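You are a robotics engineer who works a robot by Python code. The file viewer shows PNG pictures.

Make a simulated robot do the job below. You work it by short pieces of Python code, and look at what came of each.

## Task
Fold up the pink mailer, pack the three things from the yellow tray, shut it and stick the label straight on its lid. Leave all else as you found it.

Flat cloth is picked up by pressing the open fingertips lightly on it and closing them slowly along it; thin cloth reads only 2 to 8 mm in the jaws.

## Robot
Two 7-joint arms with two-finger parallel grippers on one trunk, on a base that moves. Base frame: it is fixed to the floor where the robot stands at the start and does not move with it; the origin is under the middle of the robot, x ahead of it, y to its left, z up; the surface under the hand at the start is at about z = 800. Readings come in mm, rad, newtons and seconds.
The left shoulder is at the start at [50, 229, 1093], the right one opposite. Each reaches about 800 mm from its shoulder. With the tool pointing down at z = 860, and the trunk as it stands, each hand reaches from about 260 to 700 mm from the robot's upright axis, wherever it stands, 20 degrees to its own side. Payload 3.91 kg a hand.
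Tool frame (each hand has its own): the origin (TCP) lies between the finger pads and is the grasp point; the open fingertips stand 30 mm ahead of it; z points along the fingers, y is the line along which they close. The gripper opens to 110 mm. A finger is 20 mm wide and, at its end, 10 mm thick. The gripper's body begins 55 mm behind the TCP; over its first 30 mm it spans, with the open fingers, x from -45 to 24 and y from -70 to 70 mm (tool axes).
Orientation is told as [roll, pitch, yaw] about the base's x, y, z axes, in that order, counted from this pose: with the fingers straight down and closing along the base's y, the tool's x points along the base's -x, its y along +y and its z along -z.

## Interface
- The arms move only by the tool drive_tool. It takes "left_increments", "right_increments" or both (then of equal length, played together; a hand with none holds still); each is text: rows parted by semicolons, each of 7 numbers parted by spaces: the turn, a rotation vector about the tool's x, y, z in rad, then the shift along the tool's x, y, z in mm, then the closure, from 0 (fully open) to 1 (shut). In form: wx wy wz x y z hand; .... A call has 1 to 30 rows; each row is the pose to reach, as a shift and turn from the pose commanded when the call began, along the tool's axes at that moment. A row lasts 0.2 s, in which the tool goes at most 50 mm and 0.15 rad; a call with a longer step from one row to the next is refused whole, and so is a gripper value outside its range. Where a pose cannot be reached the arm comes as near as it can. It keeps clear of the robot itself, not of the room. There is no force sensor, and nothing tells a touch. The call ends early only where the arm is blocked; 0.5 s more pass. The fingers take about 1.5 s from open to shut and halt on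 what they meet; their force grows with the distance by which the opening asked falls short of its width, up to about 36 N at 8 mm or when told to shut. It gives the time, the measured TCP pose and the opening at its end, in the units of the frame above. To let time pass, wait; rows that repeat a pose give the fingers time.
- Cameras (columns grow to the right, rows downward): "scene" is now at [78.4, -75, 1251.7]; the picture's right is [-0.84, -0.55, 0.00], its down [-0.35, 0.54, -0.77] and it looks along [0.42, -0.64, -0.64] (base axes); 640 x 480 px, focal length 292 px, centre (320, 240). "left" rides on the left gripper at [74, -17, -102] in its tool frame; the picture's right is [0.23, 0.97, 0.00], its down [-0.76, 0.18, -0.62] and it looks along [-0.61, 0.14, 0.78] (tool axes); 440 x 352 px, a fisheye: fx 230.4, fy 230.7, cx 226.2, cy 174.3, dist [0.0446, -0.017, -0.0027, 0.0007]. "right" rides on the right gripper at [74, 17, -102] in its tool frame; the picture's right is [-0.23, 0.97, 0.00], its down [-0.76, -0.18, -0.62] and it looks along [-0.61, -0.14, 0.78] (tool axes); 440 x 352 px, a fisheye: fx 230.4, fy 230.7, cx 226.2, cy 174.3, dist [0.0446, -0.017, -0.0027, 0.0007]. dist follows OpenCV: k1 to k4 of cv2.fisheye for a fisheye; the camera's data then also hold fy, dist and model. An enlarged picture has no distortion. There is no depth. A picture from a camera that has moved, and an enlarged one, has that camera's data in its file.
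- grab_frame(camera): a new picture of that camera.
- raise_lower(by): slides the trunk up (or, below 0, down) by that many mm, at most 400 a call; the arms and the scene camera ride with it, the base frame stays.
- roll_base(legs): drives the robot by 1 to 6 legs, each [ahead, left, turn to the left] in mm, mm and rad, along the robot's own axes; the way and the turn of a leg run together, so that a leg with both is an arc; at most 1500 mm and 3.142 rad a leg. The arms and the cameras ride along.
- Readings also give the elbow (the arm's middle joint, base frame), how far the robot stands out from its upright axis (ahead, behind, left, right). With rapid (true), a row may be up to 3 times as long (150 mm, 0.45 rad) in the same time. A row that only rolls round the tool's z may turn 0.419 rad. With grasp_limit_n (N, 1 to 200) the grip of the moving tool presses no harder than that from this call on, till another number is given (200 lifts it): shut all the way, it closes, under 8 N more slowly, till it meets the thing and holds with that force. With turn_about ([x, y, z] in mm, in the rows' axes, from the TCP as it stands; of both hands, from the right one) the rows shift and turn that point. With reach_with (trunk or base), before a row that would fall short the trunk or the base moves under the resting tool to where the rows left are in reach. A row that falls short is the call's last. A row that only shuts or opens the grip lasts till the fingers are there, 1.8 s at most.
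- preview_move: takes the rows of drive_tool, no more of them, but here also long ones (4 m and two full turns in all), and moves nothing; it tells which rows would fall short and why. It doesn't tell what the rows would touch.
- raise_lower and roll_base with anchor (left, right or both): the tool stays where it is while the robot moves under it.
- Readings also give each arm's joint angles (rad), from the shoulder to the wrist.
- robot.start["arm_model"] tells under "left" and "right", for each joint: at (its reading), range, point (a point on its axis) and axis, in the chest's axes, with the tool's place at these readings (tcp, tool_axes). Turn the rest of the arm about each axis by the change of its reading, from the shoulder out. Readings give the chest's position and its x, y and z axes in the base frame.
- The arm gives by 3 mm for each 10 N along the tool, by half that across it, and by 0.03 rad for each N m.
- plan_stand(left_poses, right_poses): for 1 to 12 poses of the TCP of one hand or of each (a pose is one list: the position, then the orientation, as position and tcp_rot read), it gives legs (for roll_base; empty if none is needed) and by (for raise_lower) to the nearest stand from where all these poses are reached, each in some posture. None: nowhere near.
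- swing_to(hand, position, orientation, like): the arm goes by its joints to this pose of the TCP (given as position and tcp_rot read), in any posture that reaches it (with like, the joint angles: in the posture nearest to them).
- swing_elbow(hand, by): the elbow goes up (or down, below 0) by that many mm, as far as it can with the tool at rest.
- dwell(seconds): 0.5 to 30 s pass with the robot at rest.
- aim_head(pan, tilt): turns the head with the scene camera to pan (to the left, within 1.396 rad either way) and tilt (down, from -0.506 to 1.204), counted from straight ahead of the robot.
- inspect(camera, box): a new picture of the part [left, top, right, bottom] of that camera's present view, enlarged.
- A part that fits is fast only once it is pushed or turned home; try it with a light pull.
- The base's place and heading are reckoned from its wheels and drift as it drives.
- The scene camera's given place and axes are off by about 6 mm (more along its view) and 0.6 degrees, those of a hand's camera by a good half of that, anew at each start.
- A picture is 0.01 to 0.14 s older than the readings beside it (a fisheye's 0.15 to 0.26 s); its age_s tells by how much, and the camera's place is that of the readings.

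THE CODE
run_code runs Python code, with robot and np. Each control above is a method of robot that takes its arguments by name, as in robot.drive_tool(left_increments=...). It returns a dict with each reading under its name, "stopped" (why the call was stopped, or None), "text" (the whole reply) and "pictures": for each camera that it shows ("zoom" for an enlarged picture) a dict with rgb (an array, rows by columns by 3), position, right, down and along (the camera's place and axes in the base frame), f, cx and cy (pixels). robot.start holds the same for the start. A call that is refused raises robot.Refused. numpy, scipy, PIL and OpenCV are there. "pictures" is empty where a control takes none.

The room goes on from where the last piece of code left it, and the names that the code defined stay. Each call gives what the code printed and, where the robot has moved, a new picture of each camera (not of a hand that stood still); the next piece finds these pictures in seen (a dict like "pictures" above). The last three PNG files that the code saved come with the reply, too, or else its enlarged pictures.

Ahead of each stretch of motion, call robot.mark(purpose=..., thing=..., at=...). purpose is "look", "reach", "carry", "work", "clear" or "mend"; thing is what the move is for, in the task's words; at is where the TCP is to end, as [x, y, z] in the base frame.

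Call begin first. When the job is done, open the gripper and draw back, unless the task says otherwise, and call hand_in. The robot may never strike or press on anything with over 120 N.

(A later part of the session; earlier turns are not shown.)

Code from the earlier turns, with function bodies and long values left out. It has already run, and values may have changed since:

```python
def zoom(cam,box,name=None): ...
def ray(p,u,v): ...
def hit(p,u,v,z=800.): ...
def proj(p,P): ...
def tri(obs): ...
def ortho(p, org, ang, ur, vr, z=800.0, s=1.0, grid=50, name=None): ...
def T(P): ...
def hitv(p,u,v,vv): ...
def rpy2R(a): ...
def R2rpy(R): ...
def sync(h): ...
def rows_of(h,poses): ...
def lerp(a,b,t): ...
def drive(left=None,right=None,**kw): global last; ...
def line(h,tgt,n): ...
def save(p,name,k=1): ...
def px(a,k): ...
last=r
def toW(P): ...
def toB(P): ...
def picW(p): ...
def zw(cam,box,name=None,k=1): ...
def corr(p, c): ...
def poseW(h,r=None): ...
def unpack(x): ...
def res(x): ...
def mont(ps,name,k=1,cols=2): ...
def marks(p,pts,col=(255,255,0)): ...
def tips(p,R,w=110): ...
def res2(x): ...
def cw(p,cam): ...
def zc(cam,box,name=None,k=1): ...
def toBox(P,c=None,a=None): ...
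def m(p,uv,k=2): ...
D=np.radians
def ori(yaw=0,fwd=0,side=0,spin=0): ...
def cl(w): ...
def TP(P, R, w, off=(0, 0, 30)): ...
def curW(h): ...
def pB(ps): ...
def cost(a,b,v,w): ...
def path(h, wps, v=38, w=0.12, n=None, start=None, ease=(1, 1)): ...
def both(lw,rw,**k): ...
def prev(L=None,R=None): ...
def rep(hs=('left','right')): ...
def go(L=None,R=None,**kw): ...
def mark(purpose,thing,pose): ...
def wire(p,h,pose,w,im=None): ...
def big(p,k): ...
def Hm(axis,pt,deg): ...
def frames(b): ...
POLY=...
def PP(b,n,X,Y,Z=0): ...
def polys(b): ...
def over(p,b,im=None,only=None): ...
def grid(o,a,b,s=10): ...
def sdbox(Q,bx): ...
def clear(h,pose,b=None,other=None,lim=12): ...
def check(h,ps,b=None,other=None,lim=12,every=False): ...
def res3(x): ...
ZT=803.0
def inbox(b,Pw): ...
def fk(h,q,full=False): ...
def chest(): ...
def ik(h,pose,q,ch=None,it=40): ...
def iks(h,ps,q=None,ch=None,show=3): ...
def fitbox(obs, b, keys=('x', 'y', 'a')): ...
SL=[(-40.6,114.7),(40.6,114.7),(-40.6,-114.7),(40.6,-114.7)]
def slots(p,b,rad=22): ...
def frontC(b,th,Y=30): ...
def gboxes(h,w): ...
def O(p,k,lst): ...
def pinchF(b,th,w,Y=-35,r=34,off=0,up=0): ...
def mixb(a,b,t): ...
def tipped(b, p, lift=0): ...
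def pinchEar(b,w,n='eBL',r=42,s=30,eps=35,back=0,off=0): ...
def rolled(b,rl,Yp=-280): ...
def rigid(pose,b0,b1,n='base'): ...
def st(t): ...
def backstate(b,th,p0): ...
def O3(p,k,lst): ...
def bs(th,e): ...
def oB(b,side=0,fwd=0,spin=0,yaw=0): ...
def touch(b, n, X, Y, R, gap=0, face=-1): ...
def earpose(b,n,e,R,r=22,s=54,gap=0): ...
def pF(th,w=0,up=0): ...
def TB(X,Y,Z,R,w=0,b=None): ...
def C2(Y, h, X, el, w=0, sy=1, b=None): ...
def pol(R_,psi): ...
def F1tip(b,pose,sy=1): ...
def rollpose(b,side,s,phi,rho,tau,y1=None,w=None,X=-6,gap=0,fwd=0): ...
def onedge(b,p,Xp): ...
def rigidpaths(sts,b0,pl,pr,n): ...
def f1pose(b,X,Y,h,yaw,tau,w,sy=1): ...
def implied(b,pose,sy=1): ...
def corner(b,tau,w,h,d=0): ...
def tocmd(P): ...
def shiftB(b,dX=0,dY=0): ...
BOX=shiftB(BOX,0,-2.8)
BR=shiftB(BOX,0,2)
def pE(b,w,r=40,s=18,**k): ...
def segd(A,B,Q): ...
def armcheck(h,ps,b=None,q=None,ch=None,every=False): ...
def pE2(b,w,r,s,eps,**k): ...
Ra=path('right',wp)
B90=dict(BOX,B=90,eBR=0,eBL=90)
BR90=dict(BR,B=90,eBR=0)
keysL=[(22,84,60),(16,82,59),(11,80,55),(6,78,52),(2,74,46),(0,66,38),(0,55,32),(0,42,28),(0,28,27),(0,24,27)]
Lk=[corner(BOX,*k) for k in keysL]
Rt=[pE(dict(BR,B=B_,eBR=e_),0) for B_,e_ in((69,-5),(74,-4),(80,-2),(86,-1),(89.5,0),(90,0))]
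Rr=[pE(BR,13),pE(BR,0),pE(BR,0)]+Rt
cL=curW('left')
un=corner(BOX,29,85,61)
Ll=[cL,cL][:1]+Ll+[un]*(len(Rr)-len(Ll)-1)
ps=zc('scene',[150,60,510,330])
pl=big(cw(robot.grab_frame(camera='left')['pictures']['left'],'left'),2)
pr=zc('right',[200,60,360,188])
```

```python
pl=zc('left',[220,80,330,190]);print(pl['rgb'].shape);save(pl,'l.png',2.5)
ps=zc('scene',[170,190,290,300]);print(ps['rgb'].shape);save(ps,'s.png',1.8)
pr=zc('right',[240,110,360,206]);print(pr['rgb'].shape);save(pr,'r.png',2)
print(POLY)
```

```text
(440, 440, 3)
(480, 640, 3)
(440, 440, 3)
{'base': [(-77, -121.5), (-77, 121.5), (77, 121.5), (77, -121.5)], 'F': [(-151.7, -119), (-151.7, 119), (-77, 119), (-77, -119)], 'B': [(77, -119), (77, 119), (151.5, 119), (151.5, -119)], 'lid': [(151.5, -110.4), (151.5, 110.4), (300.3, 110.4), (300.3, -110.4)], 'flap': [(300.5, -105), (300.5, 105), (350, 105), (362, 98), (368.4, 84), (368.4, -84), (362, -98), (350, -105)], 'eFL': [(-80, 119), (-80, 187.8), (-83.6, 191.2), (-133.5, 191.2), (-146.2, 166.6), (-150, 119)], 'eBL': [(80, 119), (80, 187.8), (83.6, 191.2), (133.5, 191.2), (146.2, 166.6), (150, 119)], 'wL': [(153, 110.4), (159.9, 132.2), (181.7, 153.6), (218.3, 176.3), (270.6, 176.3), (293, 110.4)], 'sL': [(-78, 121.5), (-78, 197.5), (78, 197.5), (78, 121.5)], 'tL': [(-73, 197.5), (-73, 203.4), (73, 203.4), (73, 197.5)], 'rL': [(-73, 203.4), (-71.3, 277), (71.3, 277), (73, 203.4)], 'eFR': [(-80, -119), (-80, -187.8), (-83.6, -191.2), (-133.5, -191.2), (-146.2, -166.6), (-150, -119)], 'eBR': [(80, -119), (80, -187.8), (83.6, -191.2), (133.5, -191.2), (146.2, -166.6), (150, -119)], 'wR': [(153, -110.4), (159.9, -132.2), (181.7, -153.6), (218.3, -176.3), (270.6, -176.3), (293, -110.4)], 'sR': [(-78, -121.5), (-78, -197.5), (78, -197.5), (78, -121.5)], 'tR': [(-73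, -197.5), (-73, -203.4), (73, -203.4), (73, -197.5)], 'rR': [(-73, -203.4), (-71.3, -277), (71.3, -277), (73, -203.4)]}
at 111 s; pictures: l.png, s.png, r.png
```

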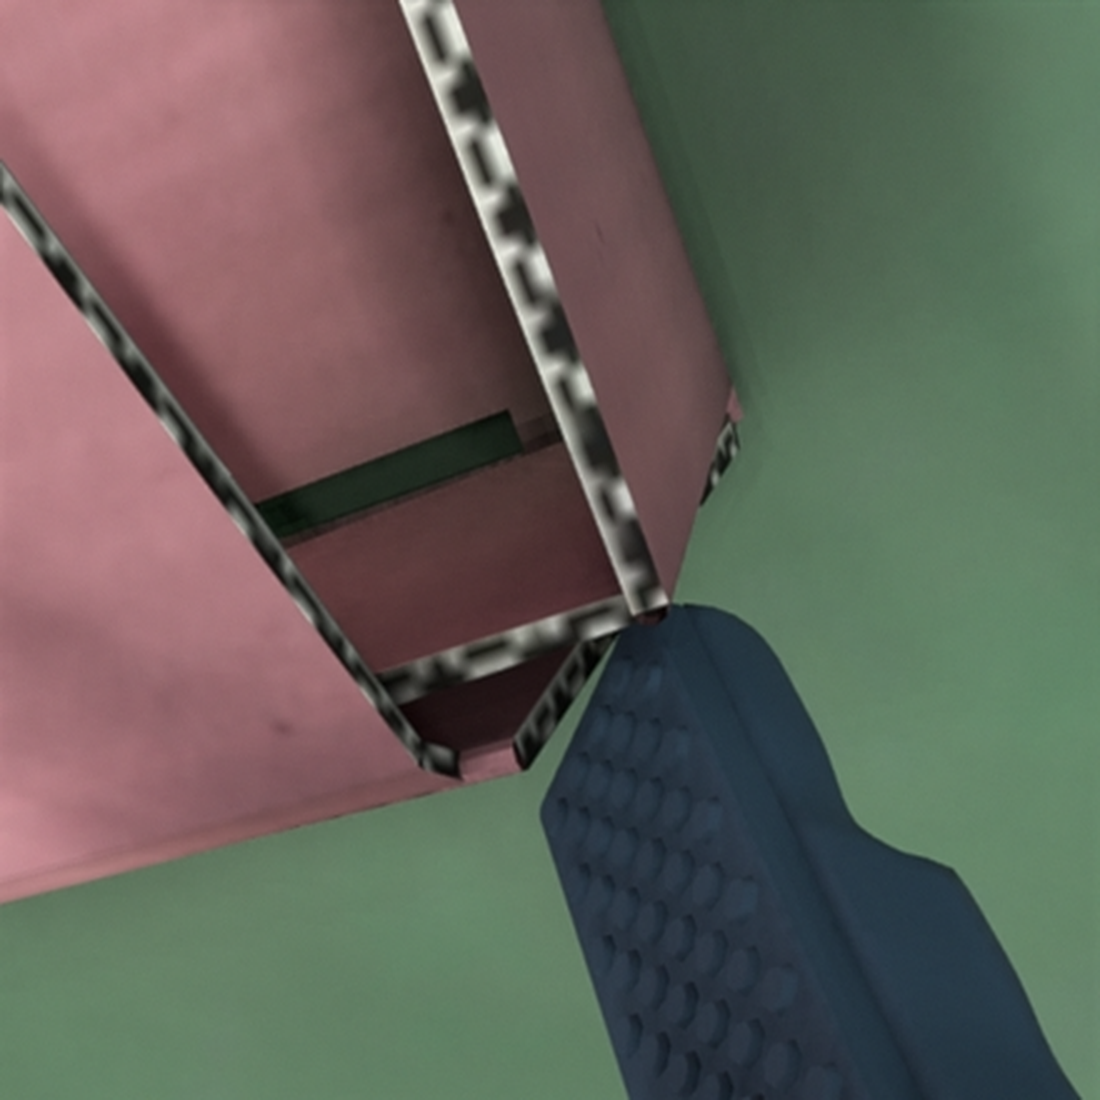

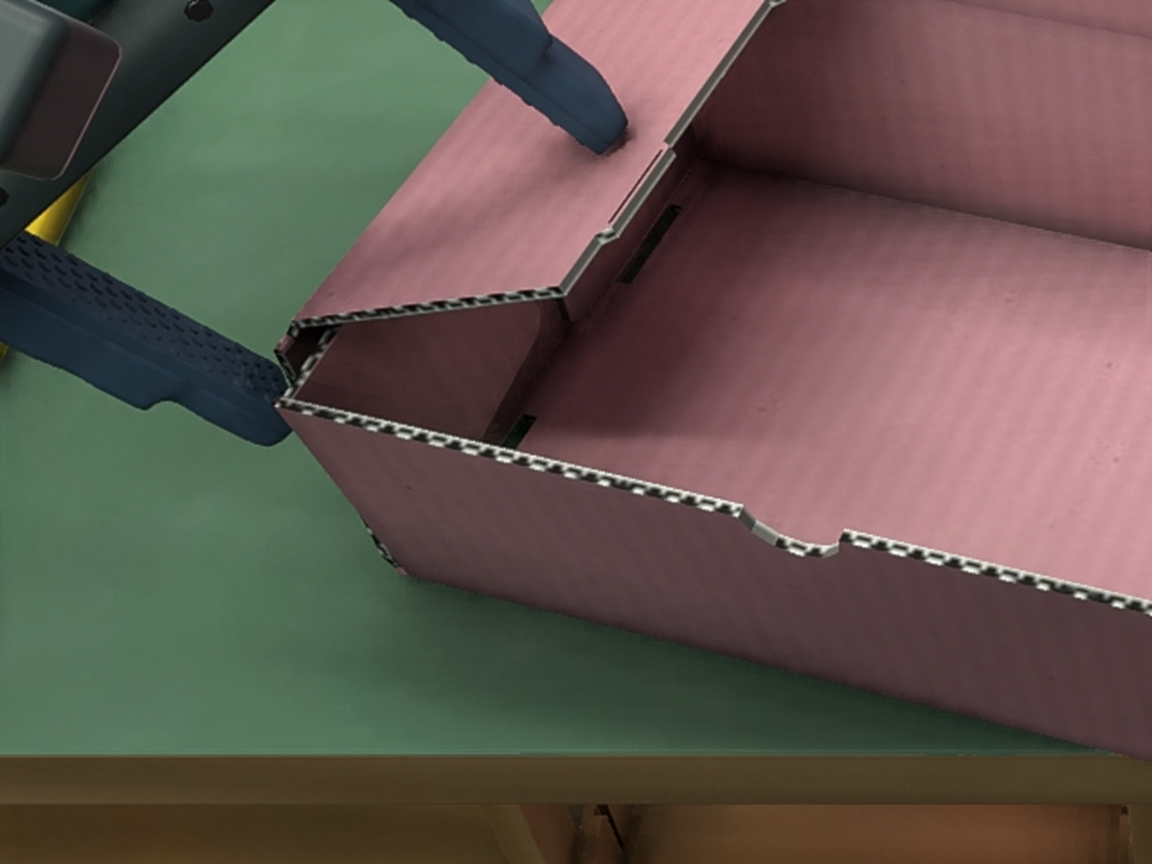

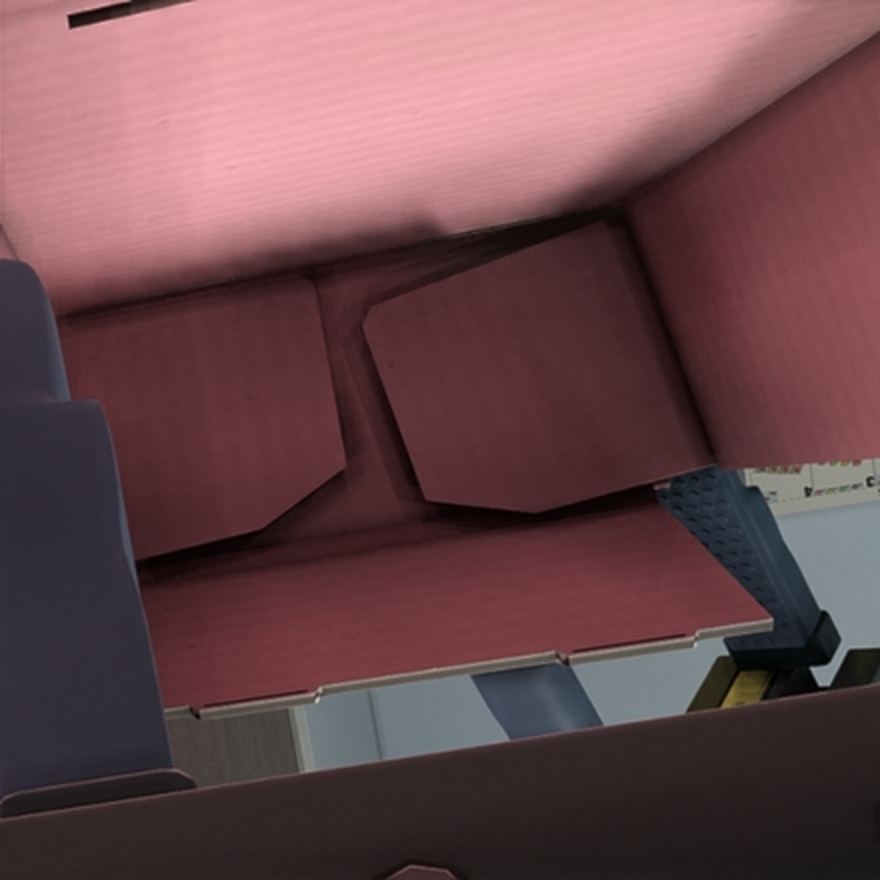

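```python
ps2=zc('scene',[200,160,460,355]);save(ps2,'s.png',1.8)
Pc=tri([(pl,px((655,607),2.5)),(ps,px((283,403),1.8))]) if False else None
pm=poseW('left');w=last['left_gripper_width']
for x in(-10,10):
    P=pm[0]+pm[1]@[x,w/2,30];print(inbox(BOX,P).round(1),proj(pl,P)*2.5,proj(ps,P)*1.8)
```

```text
[-72.7 130.8  60.7] [533.296 812.489] [285.265 367.654]
[-86.1 116.   60.7] [635.117 591.465] [309.076 426.543]
at 111 s; pictures: s.png
```

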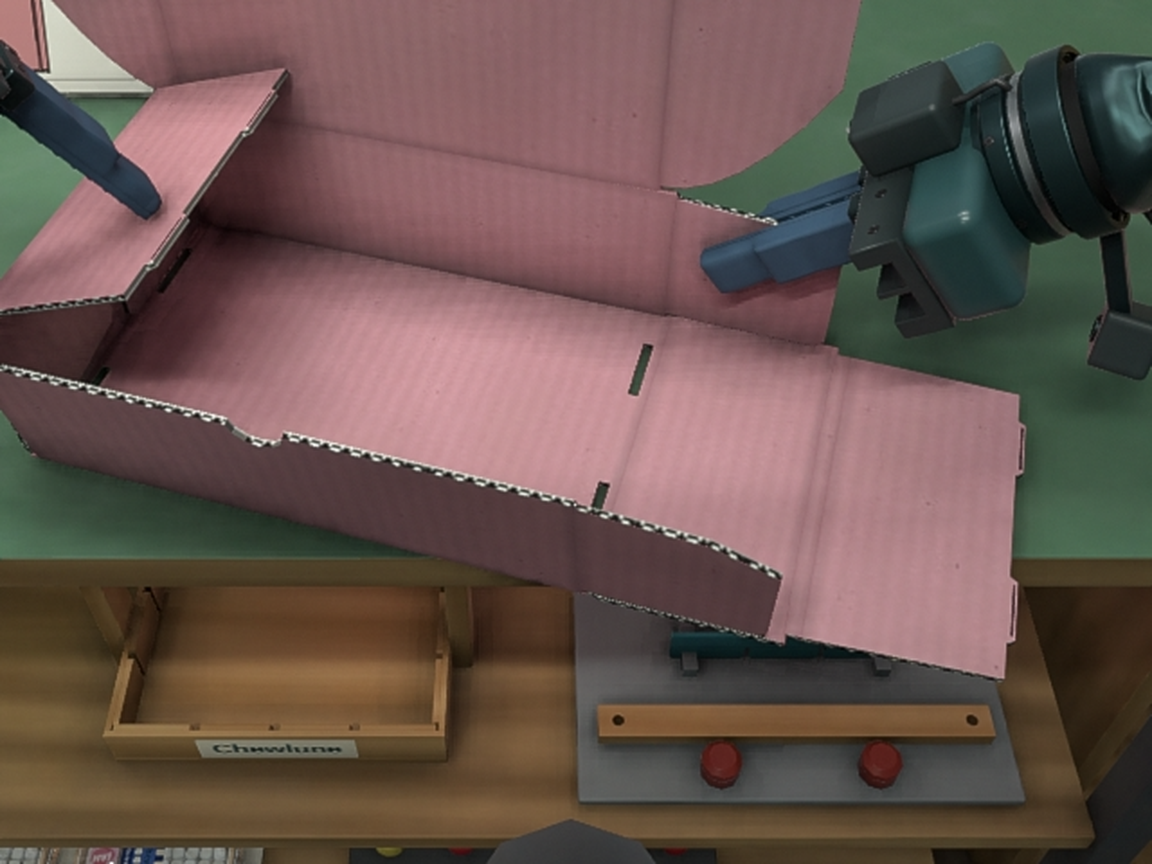

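```python
print(SL)
obs=O(ps2,1.8,[((641,370),'base',40.5,-115),((1019,395),'rR',71.3,-277),((1003,678),'rR',-71.3,-277),((668,316),'base',77,-119),((578,503),'F',-151.7,-119)])
obs+=O(ps,1.8,[((650,244),'base',40.5,115),((286,402),'F',-151.7,119),((563,288),'rL',-71.3,277)])
obs+=O(pl,2.5,[((516,431),'base',-54.5,115),((637,613),'F',-151.7,119)])
b1=fitbox(obs,dict(B90,F=80,rL=67),keys=('x','y','a','F','rL'))
print(inbox(BOX,PP(b1,'base',-77,121.5)),inbox(BOX,PP(b1,'base',77,-121.5)))
P,e=tri([(pl,*px((668,610),2.5)),(ps,*px((277,405),1.8))]);print('F top outer corner',inbox(BOX,P).round(1),e)
P,e=tri([(pl,*px((527,768),2.5)),(ps,*px((275,350),1.8))]);print('outer wall top front corner',inbox(BOX,P).round(1),e)
for nm,uv in(('Ftop',(668,610)),('sLtop',(527,768))):
    print(nm,inbox(BOX,hit(pl,*px(uv,2.5),ZT+73.5)).round(1))
print('bottom corner',inbox(BOX,hit(pl,*px((740,420),2.5),ZT-1)).round(1),'slot end',inbox(BOX,hit(pl,*px((516,431),2.5),ZT)).round(1))
```

```text
[(-40.6, 114.7), (40.6, 114.7), (-40.6, -114.7), (40.6, -114.7)]
{'x': 488.4, 'y': 74.1, 'a': -16.1, 'F': 81.7, 'rL': 64.6} resid [ 0.5 -0.1  0.2 -0.2  1.2  1.2 -0.  -0.8  1.9 -0.1 -1.1  0.3 -1.   0.1  0.1 -0.1 -0.6  1.2  0.4  1.2]
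[-80.299 118.182   0.   ] [  79.592 -120.983    0.   ]
F top outer corner [-93.  113.9  75.9] [np.float64(0.13170491256892974), np.float64(0.13170491256879552)]
outer wall top front corner [-81.1 121.3  78.2] [np.float64(0.09361996195686434), np.float64(0.09361996195668351)]
Ftop [-92.3 114.6  73.5]
sLtop [-79.1 122.9  73.5]
bottom corner [-79.6 117.8  -1. ] slot end [-58.5 111.4   0. ]
at 111 s; pictures: none, as the robot has not moved
```

```python
BOX=dict(b1,eFL=91,eBL=90,eBR=0)
c=curW('left');print('cmd pad centre',inbox(BOX,c[0]+c[1]@[0,85/2,30]).round(1),'meas',inbox(BOX,pm[0]+pm[1]@[0,w/2,30]).round(1))
KX,KY=-74.6,127.0
keysL=[(22,88,60),(16,87,59),(11,85,55),(6,83,52),(2,79,46),(0,71,38),(0,60,32),(0,47,28),(0,35,27),(0,30,27)]
Lk=[corner(BOX,*k) for k in keysL]
print(implied(BOX,c))
for k,p in zip(keysL,Lk):
    im_=implied(BOX,p);print(k,im_,clear('left',p,dict(BOX,rL=im_[0] if im_ else 180),curW('right'),lim=4))
iks('left',Lk)
```

```text
cmd pad centre [-75.  125.7  61. ] meas [-76.  126.7  60.7]
(np.float64(68.0), 56, -28)
(22, 88, 60) (np.float64(77.5), 55, -21) {'tip+/F': 3.4, 'tip+/eFL': 1.4, 'tip+/sL': 1.3, 'tip-/rL': 2.1}
(16, 87, 59) (np.float64(87.5), 54, -19) {'tip+/F': 3.3, 'tip+/eFL': 1.5, 'tip+/sL': 1.5, 'tip-/rL': 1.5}
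(11, 85, 55) (np.float64(103.0), 39, -6) {'tip+/F': 3.0, 'tip+/eFL': 1.5, 'tip+/sL': 1.2, 'tip-/rL': 1.7}
(6, 83, 52) (np.float64(117.0), 41, -7) {'tip+/F': 2.7, 'tip+/eFL': 1.6, 'tip+/sL': 1.2, 'fin+/sL': 3.7, 'tip-/rL': 2.2}
(2, 79, 46) (np.float64(131.5), 45, -9) {'tip+/F': 2.2, 'fin+/F': 3.5, 'tip+/eFL': 1.2, 'fin+/eFL': 1.1, 'tip+/sL': 1.2, 'fin+/sL': 2.1, 'tip-/rL': 1.7}
(0, 71, 38) (np.float64(145.0), 48, -15) {'tip+/F': 1.4, 'fin+/F': 2.7, 'tip+/eFL': 0.7, 'fin+/eFL': 0.0, 'tip+/sL': 1.2, 'fin+/sL': 1.2, 'tip-/rL': 2.6}
(0, 60, 32) (np.float64(156.0), 49, -23) {'tip+/F': 0.8, 'fin+/F': 2.1, 'tip+/eFL': 0.9, 'fin+/eFL': 0.0, 'tip+/sL': 1.2, 'fin+/sL': 1.2, 'tip-/rL': 1.7}
(0, 47, 28) (np.float64(167.0), 49, -33) {'tip+/F': 0.6, 'fin+/F': 1.7, 'tip+/eFL': 0.6, 'fin+/eFL': 0.0, 'tip+/sL': 1.2, 'fin+/sL': 1.2, 'tip-/rL': 1.6}
(0, 35, 27) (np.float64(176.5), 48, -42) {'tip+/F': 0.6, 'fin+/F': 1.7, 'tip+/eFL': 0.6, 'fin+/eFL': 0.0, 'tip+/sL': 1.2, 'fin+/sL': 1.2, 'fin-/tL': 4.0, 'tip-/rL': 2.1, 'fin-/rL': 3.0}
(0, 30, 27) (np.float64(180.5), 48, -46) {'tip+/F': 0.6, 'fin+/F': 1.7, 'tip+/eFL': 0.6, 'fin+/eFL': 0.0, 'fin-/eFL': 3.2, 'tip+/sL': 1.2, 'fin+/sL': 1.2, 'fin-/tL': 1.3, 'tip-/rL': 2.8, 'fin-/rL': 1.3}
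0 [ 1.2   0.96 -1.15  1.92  1.45 -1.37  1.45] 0.0 0.0 elb [ 230.  471. 1034.] wr [ 430.  252. 1083.]
3 [ 1.29  0.78 -1.26  1.78  1.4  -1.61  1.51] 0.0 0.0 elb [ 274.  433. 1037.] wr [ 462.  201. 1078.]
6 [ 1.28  0.75 -1.32  1.75  1.37 -1.66  1.51] 0.0 0.0 elb [ 280.  425. 1033.] wr [ 468.  191. 1055.]
9 [ 1.26  0.8  -1.32  1.78  1.37 -1.65  1.51] 0.0 0.0 elb [ 269.  436. 1032.] wr [ 460.  204. 1050.]
left min margin (np.float64(0.34), 'j6', 5) worst err 0.0
at 111 s; pictures: none, as the robot has not moved
```

```python
L=path('left',Lk[:5],n=9,ease=(1,1))
mark('work','pink mailer (roll the left inner wall over the ears)',L[-1])
r=go(L,None)
print(implied(BOX,poseW('left')+(cl(last['left_gripper_width']),)))
ps=zc('scene',[170,170,290,280]);save(ps,'s.png',1.5)
pr=zc('right',[240,110,360,206]);save(pr,'r.png',2)
pl=zc('left',[130,60,310,200]);save(pl,'l.png',2)
```

```text
left tcp [474.8 182.6 884.9] tip [475.7 181.8 854.9] err [ 2.6 -1.6  4.5] rot err [ 0.003 -0.011 -0.007] w 79.6 q [1.299, 0.742, -1.278, 1.749, 1.384, -1.669, 1.511] elbow [ 282.  422. 1041.]
clock 113.2 chest [  -1.6   -2.2 1096.5]
(np.float64(126.0), 43, -6)
at 113 s; pictures: scene, left, s.png, r.png, l.png
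```

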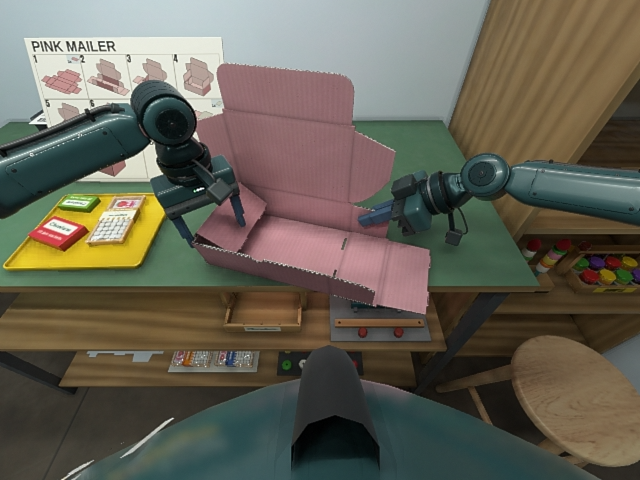

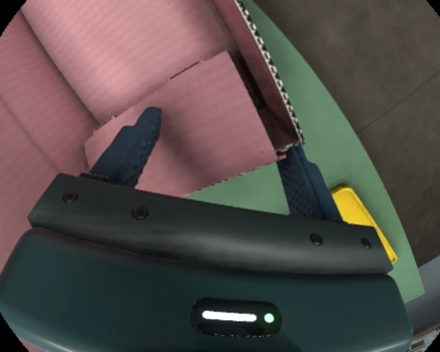

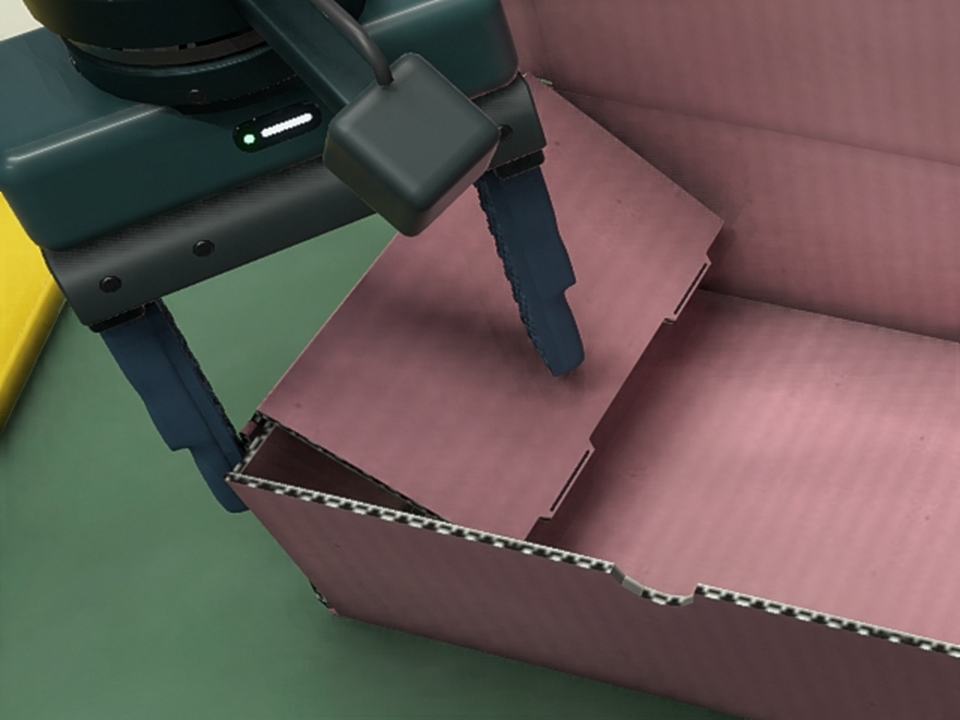

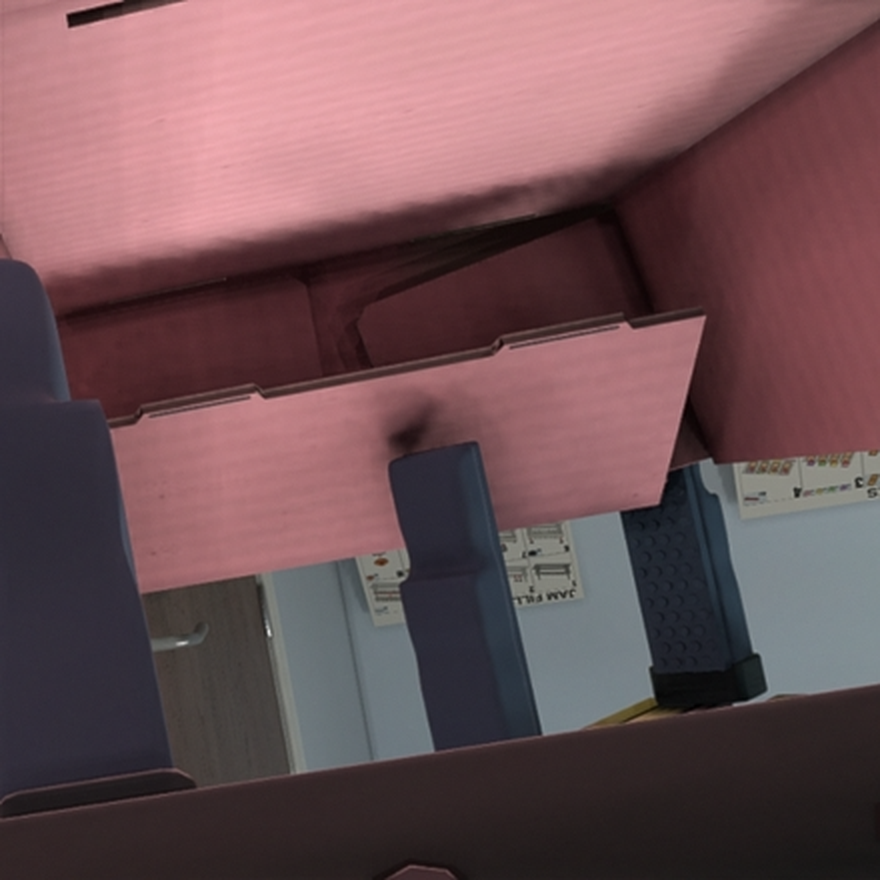

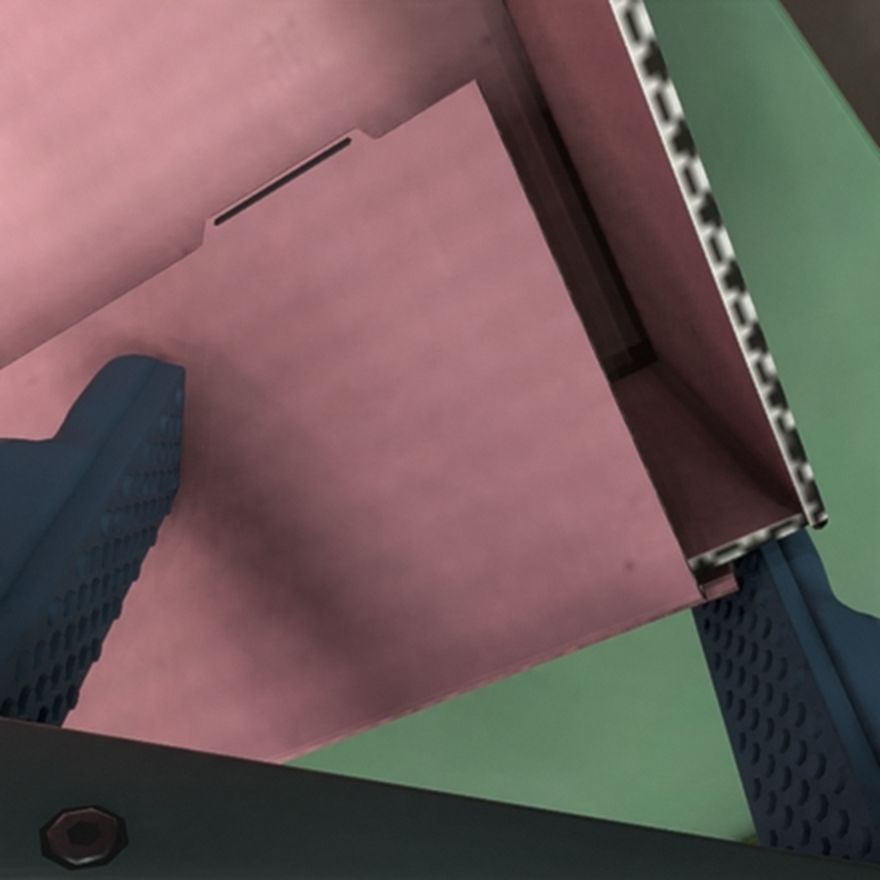

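```python
obs=O(ps,1.5,[((233,477),'F',-151.7,119),((723,220),'rL',71.3,277),((262,414),'rL',-73,203.4)])
obs+=O(pl,2,[((475,80),'rL',-71.3,277),((806,518),'F',-151.7,119)])
ps2=zc('scene',[200,160,460,355])
obs+=slots(ps2,BOX)[-1:]+O(ps2,1.8,[((1019,395),'rR',71.3,-277),((1003,678),'rR',-71.3,-277),((668,316),'base',77,-119)])
b2=fitbox(obs,dict(BOX,rL=125),keys=('x','y','a','F','rL','sL'))
pz=zc('left',[255,125,315,185]);save(pz,'l.png',2)
pz2=zc('scene',[175,220,235,265]);save(pz2,'s.png',1.5)
pz3=zc('right',[275,120,345,176]);save(np.clip(pz3['rgb']*2.0,0,255).astype(np.uint8),'r.png',2)
```

```text
{'x': 488.2, 'y': 74.1, 'a': -16.1, 'F': 80.1, 'rL': 125.1, 'sL': 88.3} resid [-0.5 -1.   0.3  0.2 -0.5  0.7 -0.   0.   1.4  1.6  1.4 -1.2  0.  -0.3  1.2  0.9 -0.1 -0.7]
at 113 s; pictures: l.png, s.png, r.png
```

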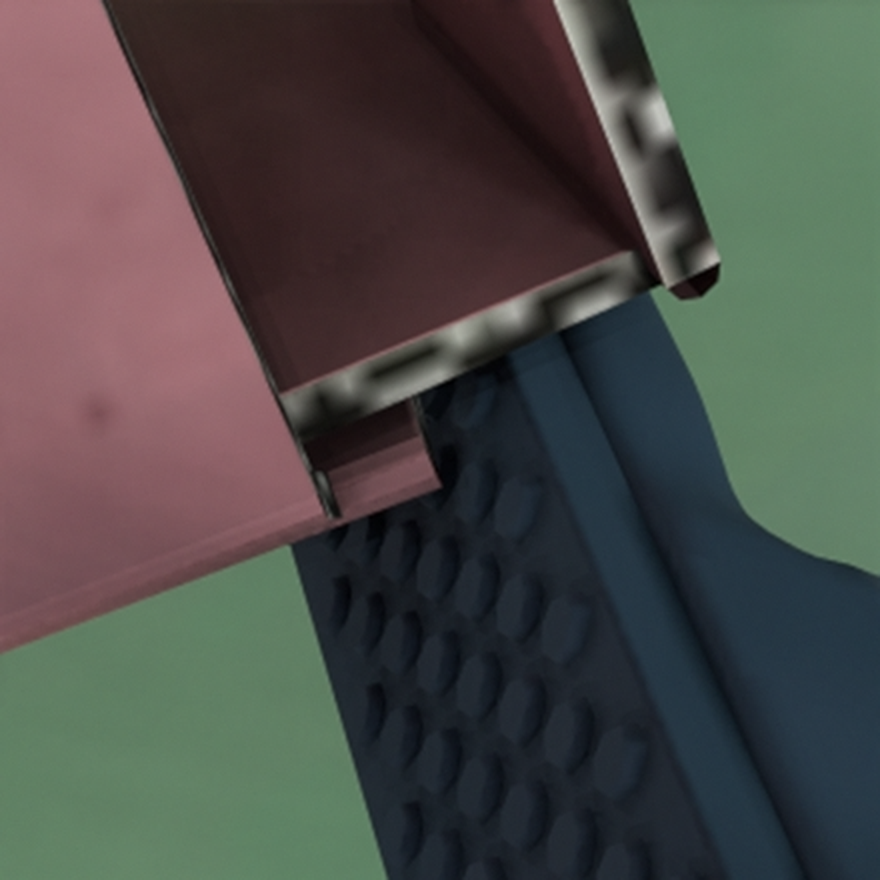

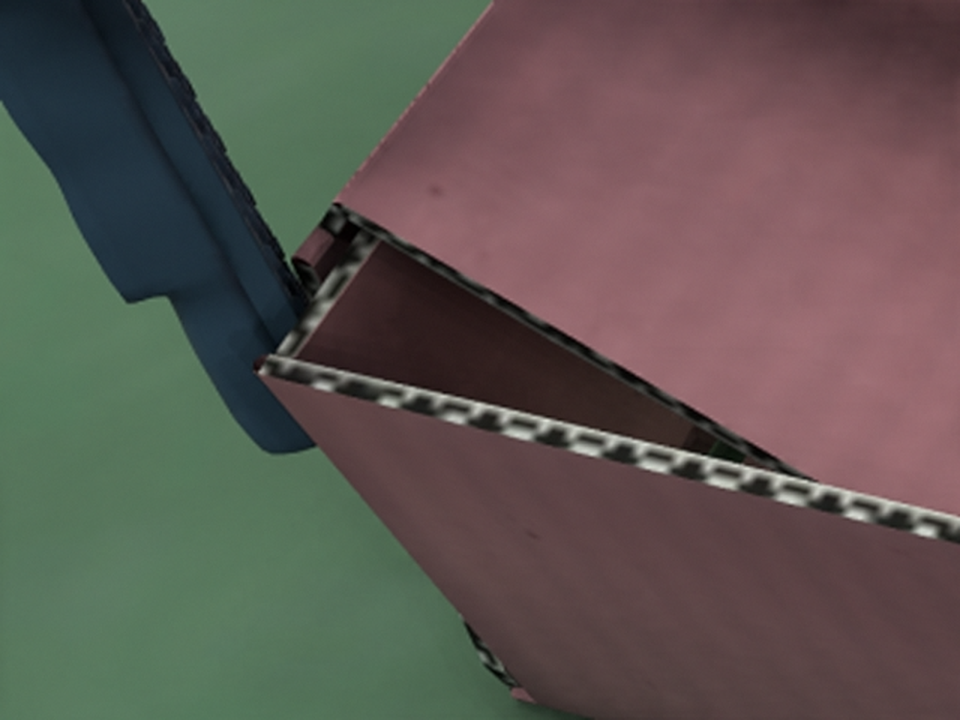

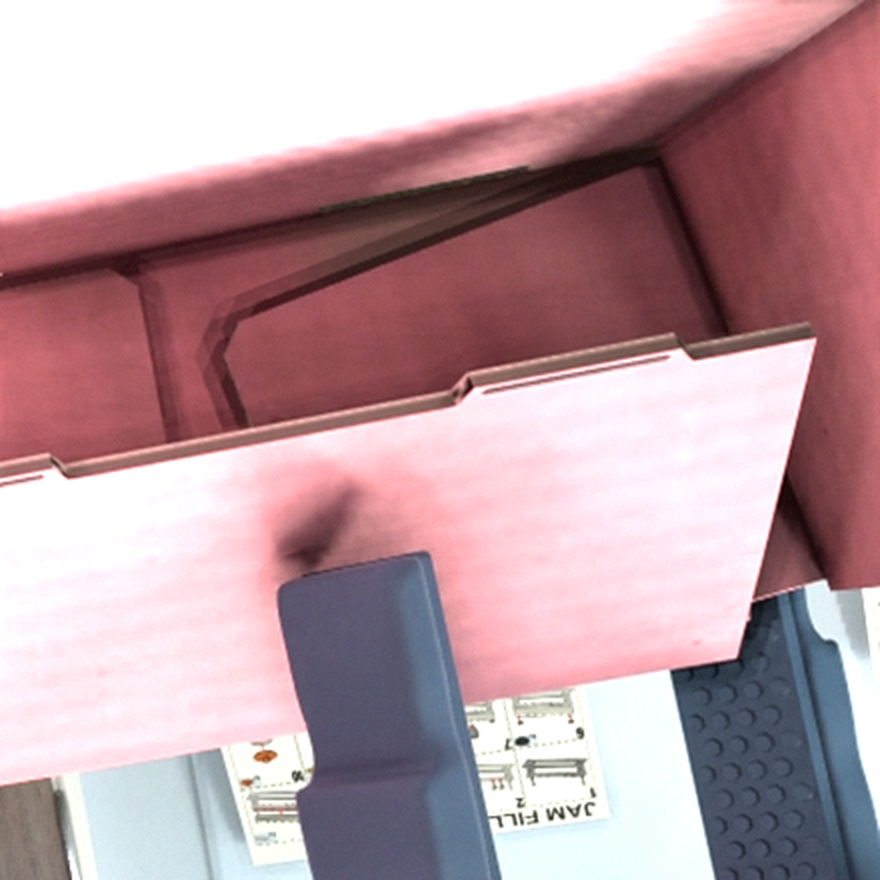

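```python
BOX=dict(b2,sL=90)
def sq(psi,h,Y2,X2=-9,Y1=123.7,tau=0,sy=1,b=None):
    s,c_=np.sin(D(psi)),np.cos(D(psi));w=(Y1+20*s-Y2)/c_
    return f1pose(b or BOX,X2-w*s-10*c_,Y1+10*s,h,psi,tau,w,sy)
Ls=[f1pose(BOX,-67,130.4,47,43,1,76),sq(33,47,81),sq(20,46,81),sq(8,44,82),sq(0,41,84)]
for p in Ls:
    im_=implied(BOX,p);print(round(110*(1-p[2]),1),im_,clear('left',p,dict(BOX,rL=im_[0]),curW('right'),lim=4))
iks('left',Ls,show=2)
for h_,Y2 in((41,84),(35,90),(30,98),(27,106),(26,112),(26,114)): print(h_,Y2,implied(BOX,sq(0,h_,Y2)))
L=path('left',Ls);print(len(L));prev(L)
```

```text
76.0 (np.float64(132.0), 45, -8) {'tip+/sL': 2.5, 'fin+/sL': 1.8, 'fin+/tL': 2.9, 'tip-/rL': 1.3}
63.9 (np.float64(133.0), 46, -9) {'tip+/sL': 3.2, 'fin+/sL': 2.0, 'fin+/tL': 1.7, 'tip-/rL': 2.4}
52.7 (np.float64(133.5), 47, -9) {'tip+/sL': 3.0, 'fin+/sL': 2.1, 'fin+/tL': 1.9, 'tip-/rL': 2.6}
44.9 (np.float64(136.0), 47, -9) {'tip+/sL': 2.5, 'fin+/sL': 2.2, 'fin+/tL': 2.3, 'tip-/rL': 2.6}
39.7 (np.float64(140.5), 48, -9) {'tip+/sL': 2.2, 'fin+/sL': 2.2, 'fin+/tL': 2.2, 'tip-/rL': 2.4}
0 [ 1.3   0.72 -1.29  1.71  1.39 -1.68  1.42] 0.0 0.0 elb [ 286.  418. 1037.] wr [ 475.  187. 1071.]
2 [ 1.34  0.68 -1.34  1.64  1.4  -1.67  1.  ] 0.0 0.0 elb [ 295.  407. 1043.] wr [ 490.  180. 1069.]
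4 [ 1.35  0.66 -1.36  1.6   1.4  -1.65  0.63] 0.0 0.0 elb [ 299.  403. 1044.] wr [ 499.  179. 1064.]
left min margin (np.float64(0.33), 'j6', 1) worst err 0.0
41 84 (np.float64(140.5), 48, -9)
35 90 (np.float64(150.0), 49, -29)
30 98 (np.float64(161.0), 49, -9)
27 106 (np.float64(170.5), 49, -9)
26 112 (np.float64(178.0), 49, -29)
26 114 (np.float64(180.0), 49, -9)
9
preview 9 rows: every row is in reach
at 113 s; pictures: scene
```

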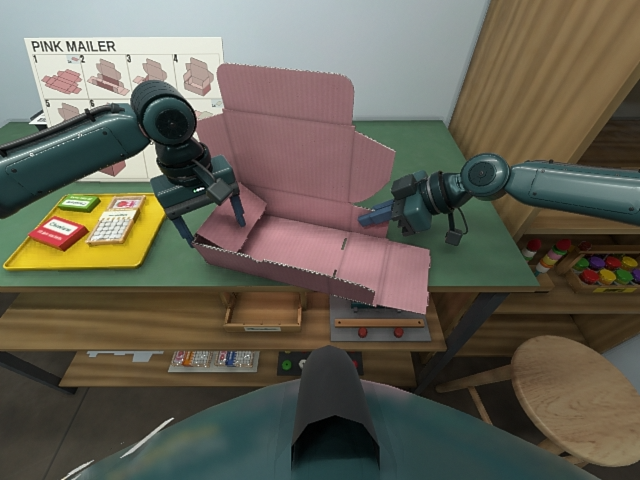

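```python
Ls=[f1pose(BOX,-68,131.5,48,43,1,77.5),sq(33,48.5,80,Y1=124.7),sq(20,48,80,Y1=124.7),sq(8,46,81,Y1=124.5),sq(0,43,82,Y1=124.2)]
L=path('left',Ls)
r=go(L,None)
print(implied(BOX,poseW('left')+(cl(last['left_gripper_width']),)))
ps=zc('scene',[170,170,290,280]);save(ps,'s.png',1.5)
pr=zc('right',[240,110,360,206]);save(np.clip(pr['rgb']*1.4,0,255).astype(np.uint8),'r.png',2)
pl=zc('left',[130,30,330,200]);save(pl,'l.png',2)
```

```text
left tcp [498.8 186.8 880.9] tip [498.6 187.5 850.9] err [0.2 8.4 4.9] rot err [0.021 0.005 0.009] w 45.1 q [1.354, 0.668, -1.344, 1.592, 1.395, -1.684, 0.623] elbow [ 296.  404. 1048.]
clock 115.6 chest [  -3.7   -0.5 1095.8]
(np.float64(140.5), 40, -11)
at 116 s; pictures: scene, right, left, s.png, r.png, l.png
```

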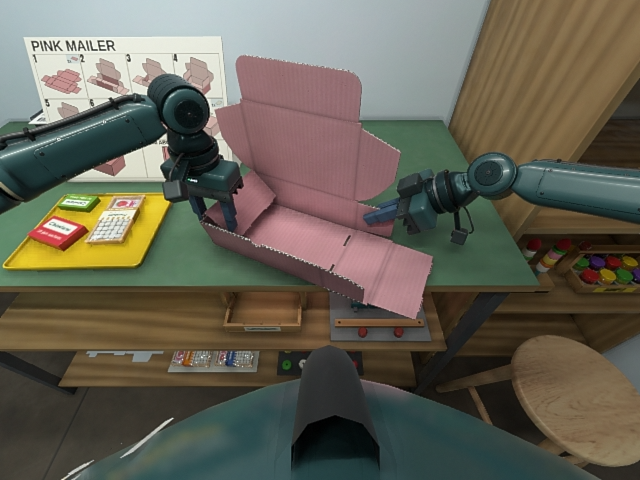

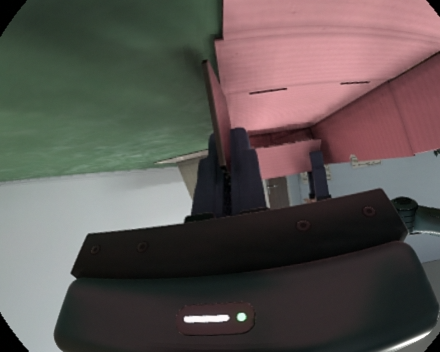

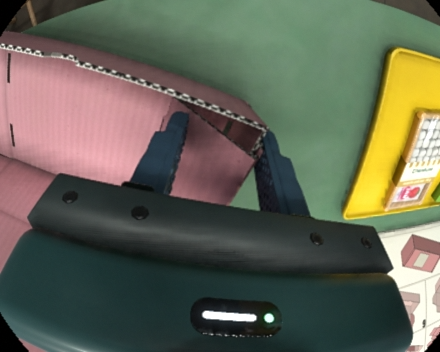

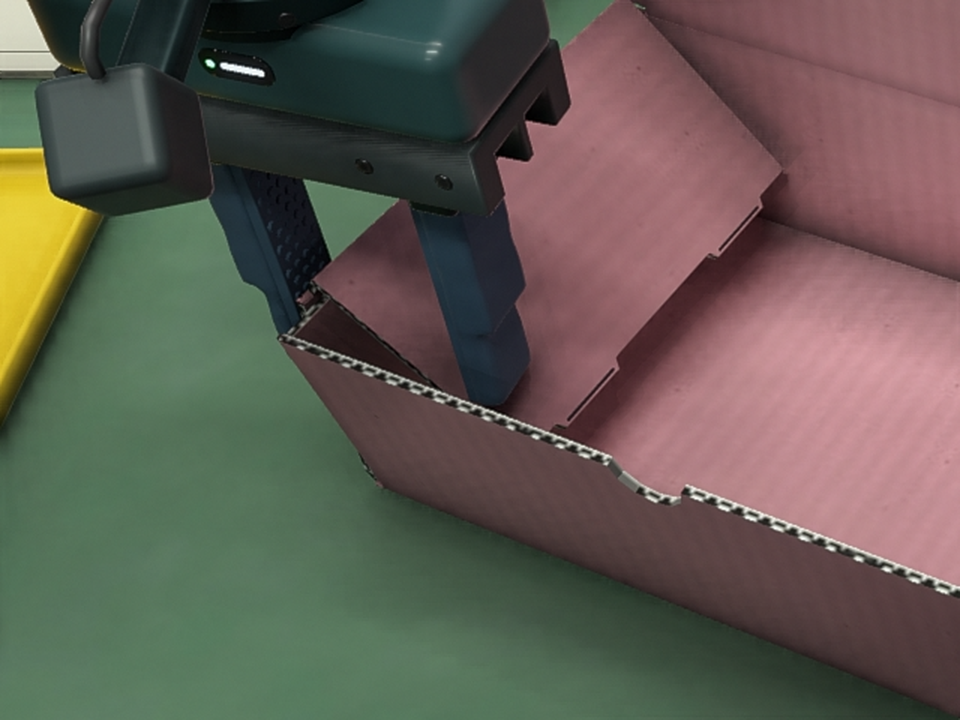

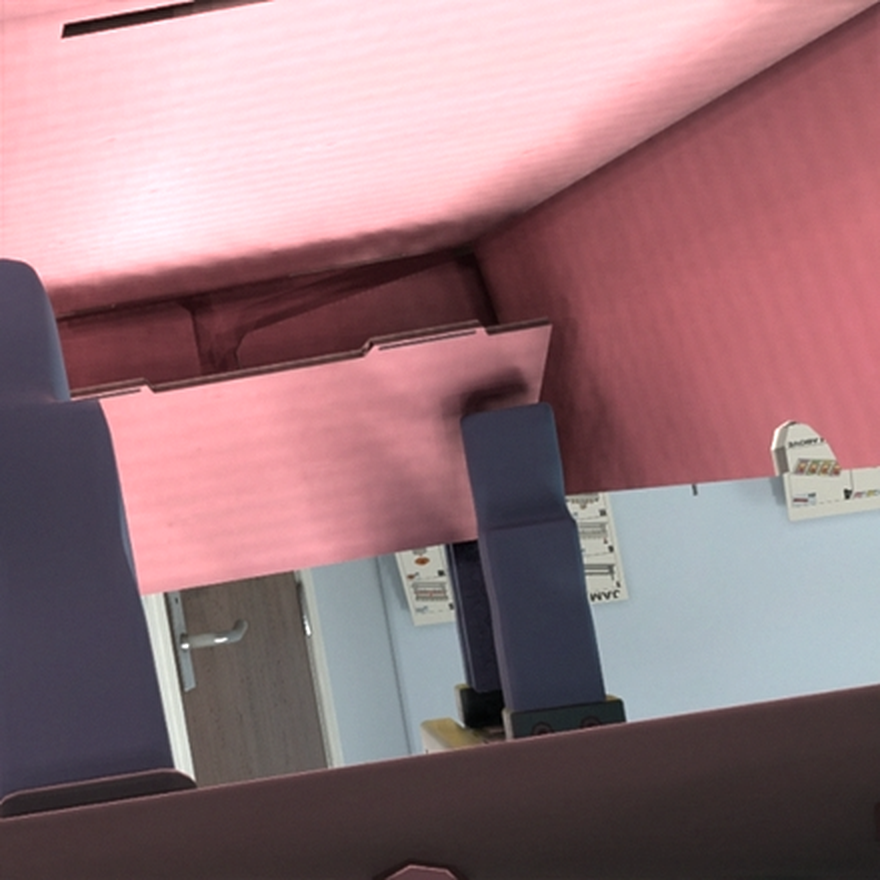

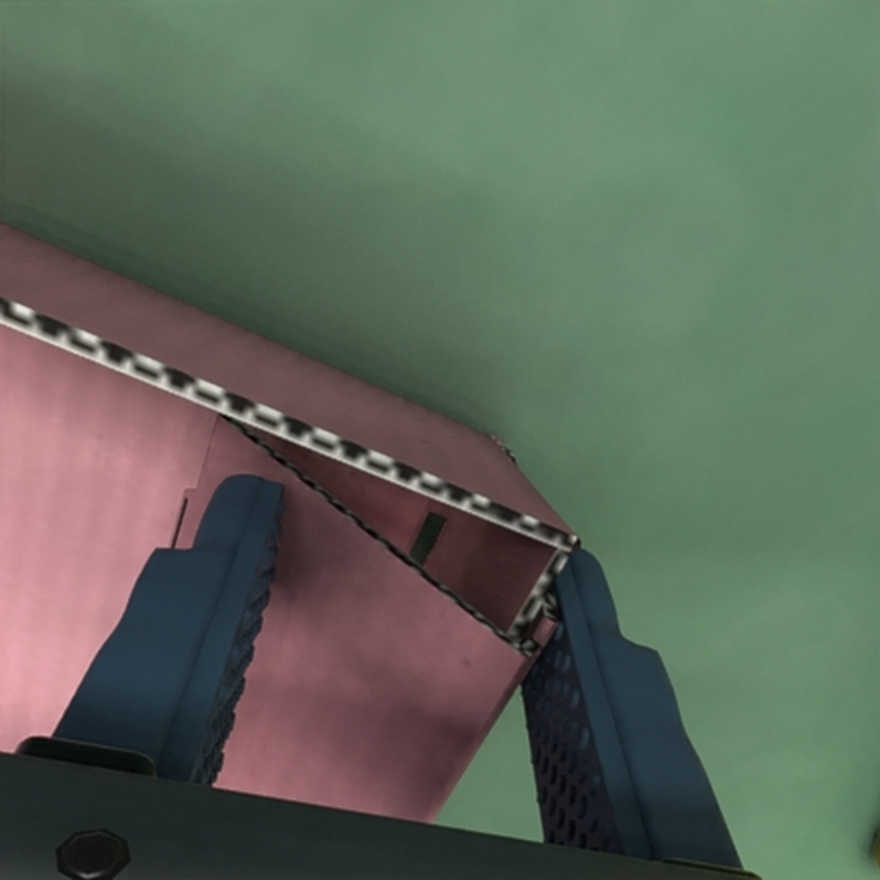

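```python
rep()
ps2=zc('scene',[190,150,450,345]);save(ps2,'s.png',1.8)
pz=zc('left',[225,110,295,180]);save(pz,'l.png',2)
pz2=zc('scene',[185,195,245,240]);save(pz2,'r.png',1.5)
```

```text
left tcp [498.8 186.8 880.9] tip [498.6 187.5 850.9] err [0.2 8.4 4.9] rot err [0.021 0.005 0.009] w 45.1 q [1.354, 0.668, -1.344, 1.592, 1.395, -1.684, 0.623] elbow [ 296.  404. 1048.]
right tcp [ 517.9 -111.5  862.5] tip [525.8 -89.2 844. ] err [  2.6 -12.2   1.8] rot err [-0.004 -0.01  -0.029] w 2.0 q [1.422, 0.869, -1.742, 1.686, 2.079, -0.52, -0.833] elbow [ 259. -455. 1059.]
clock 115.6 chest [  -3.7   -0.5 1095.8]
at 116 s; pictures: s.png, l.png, r.png
```

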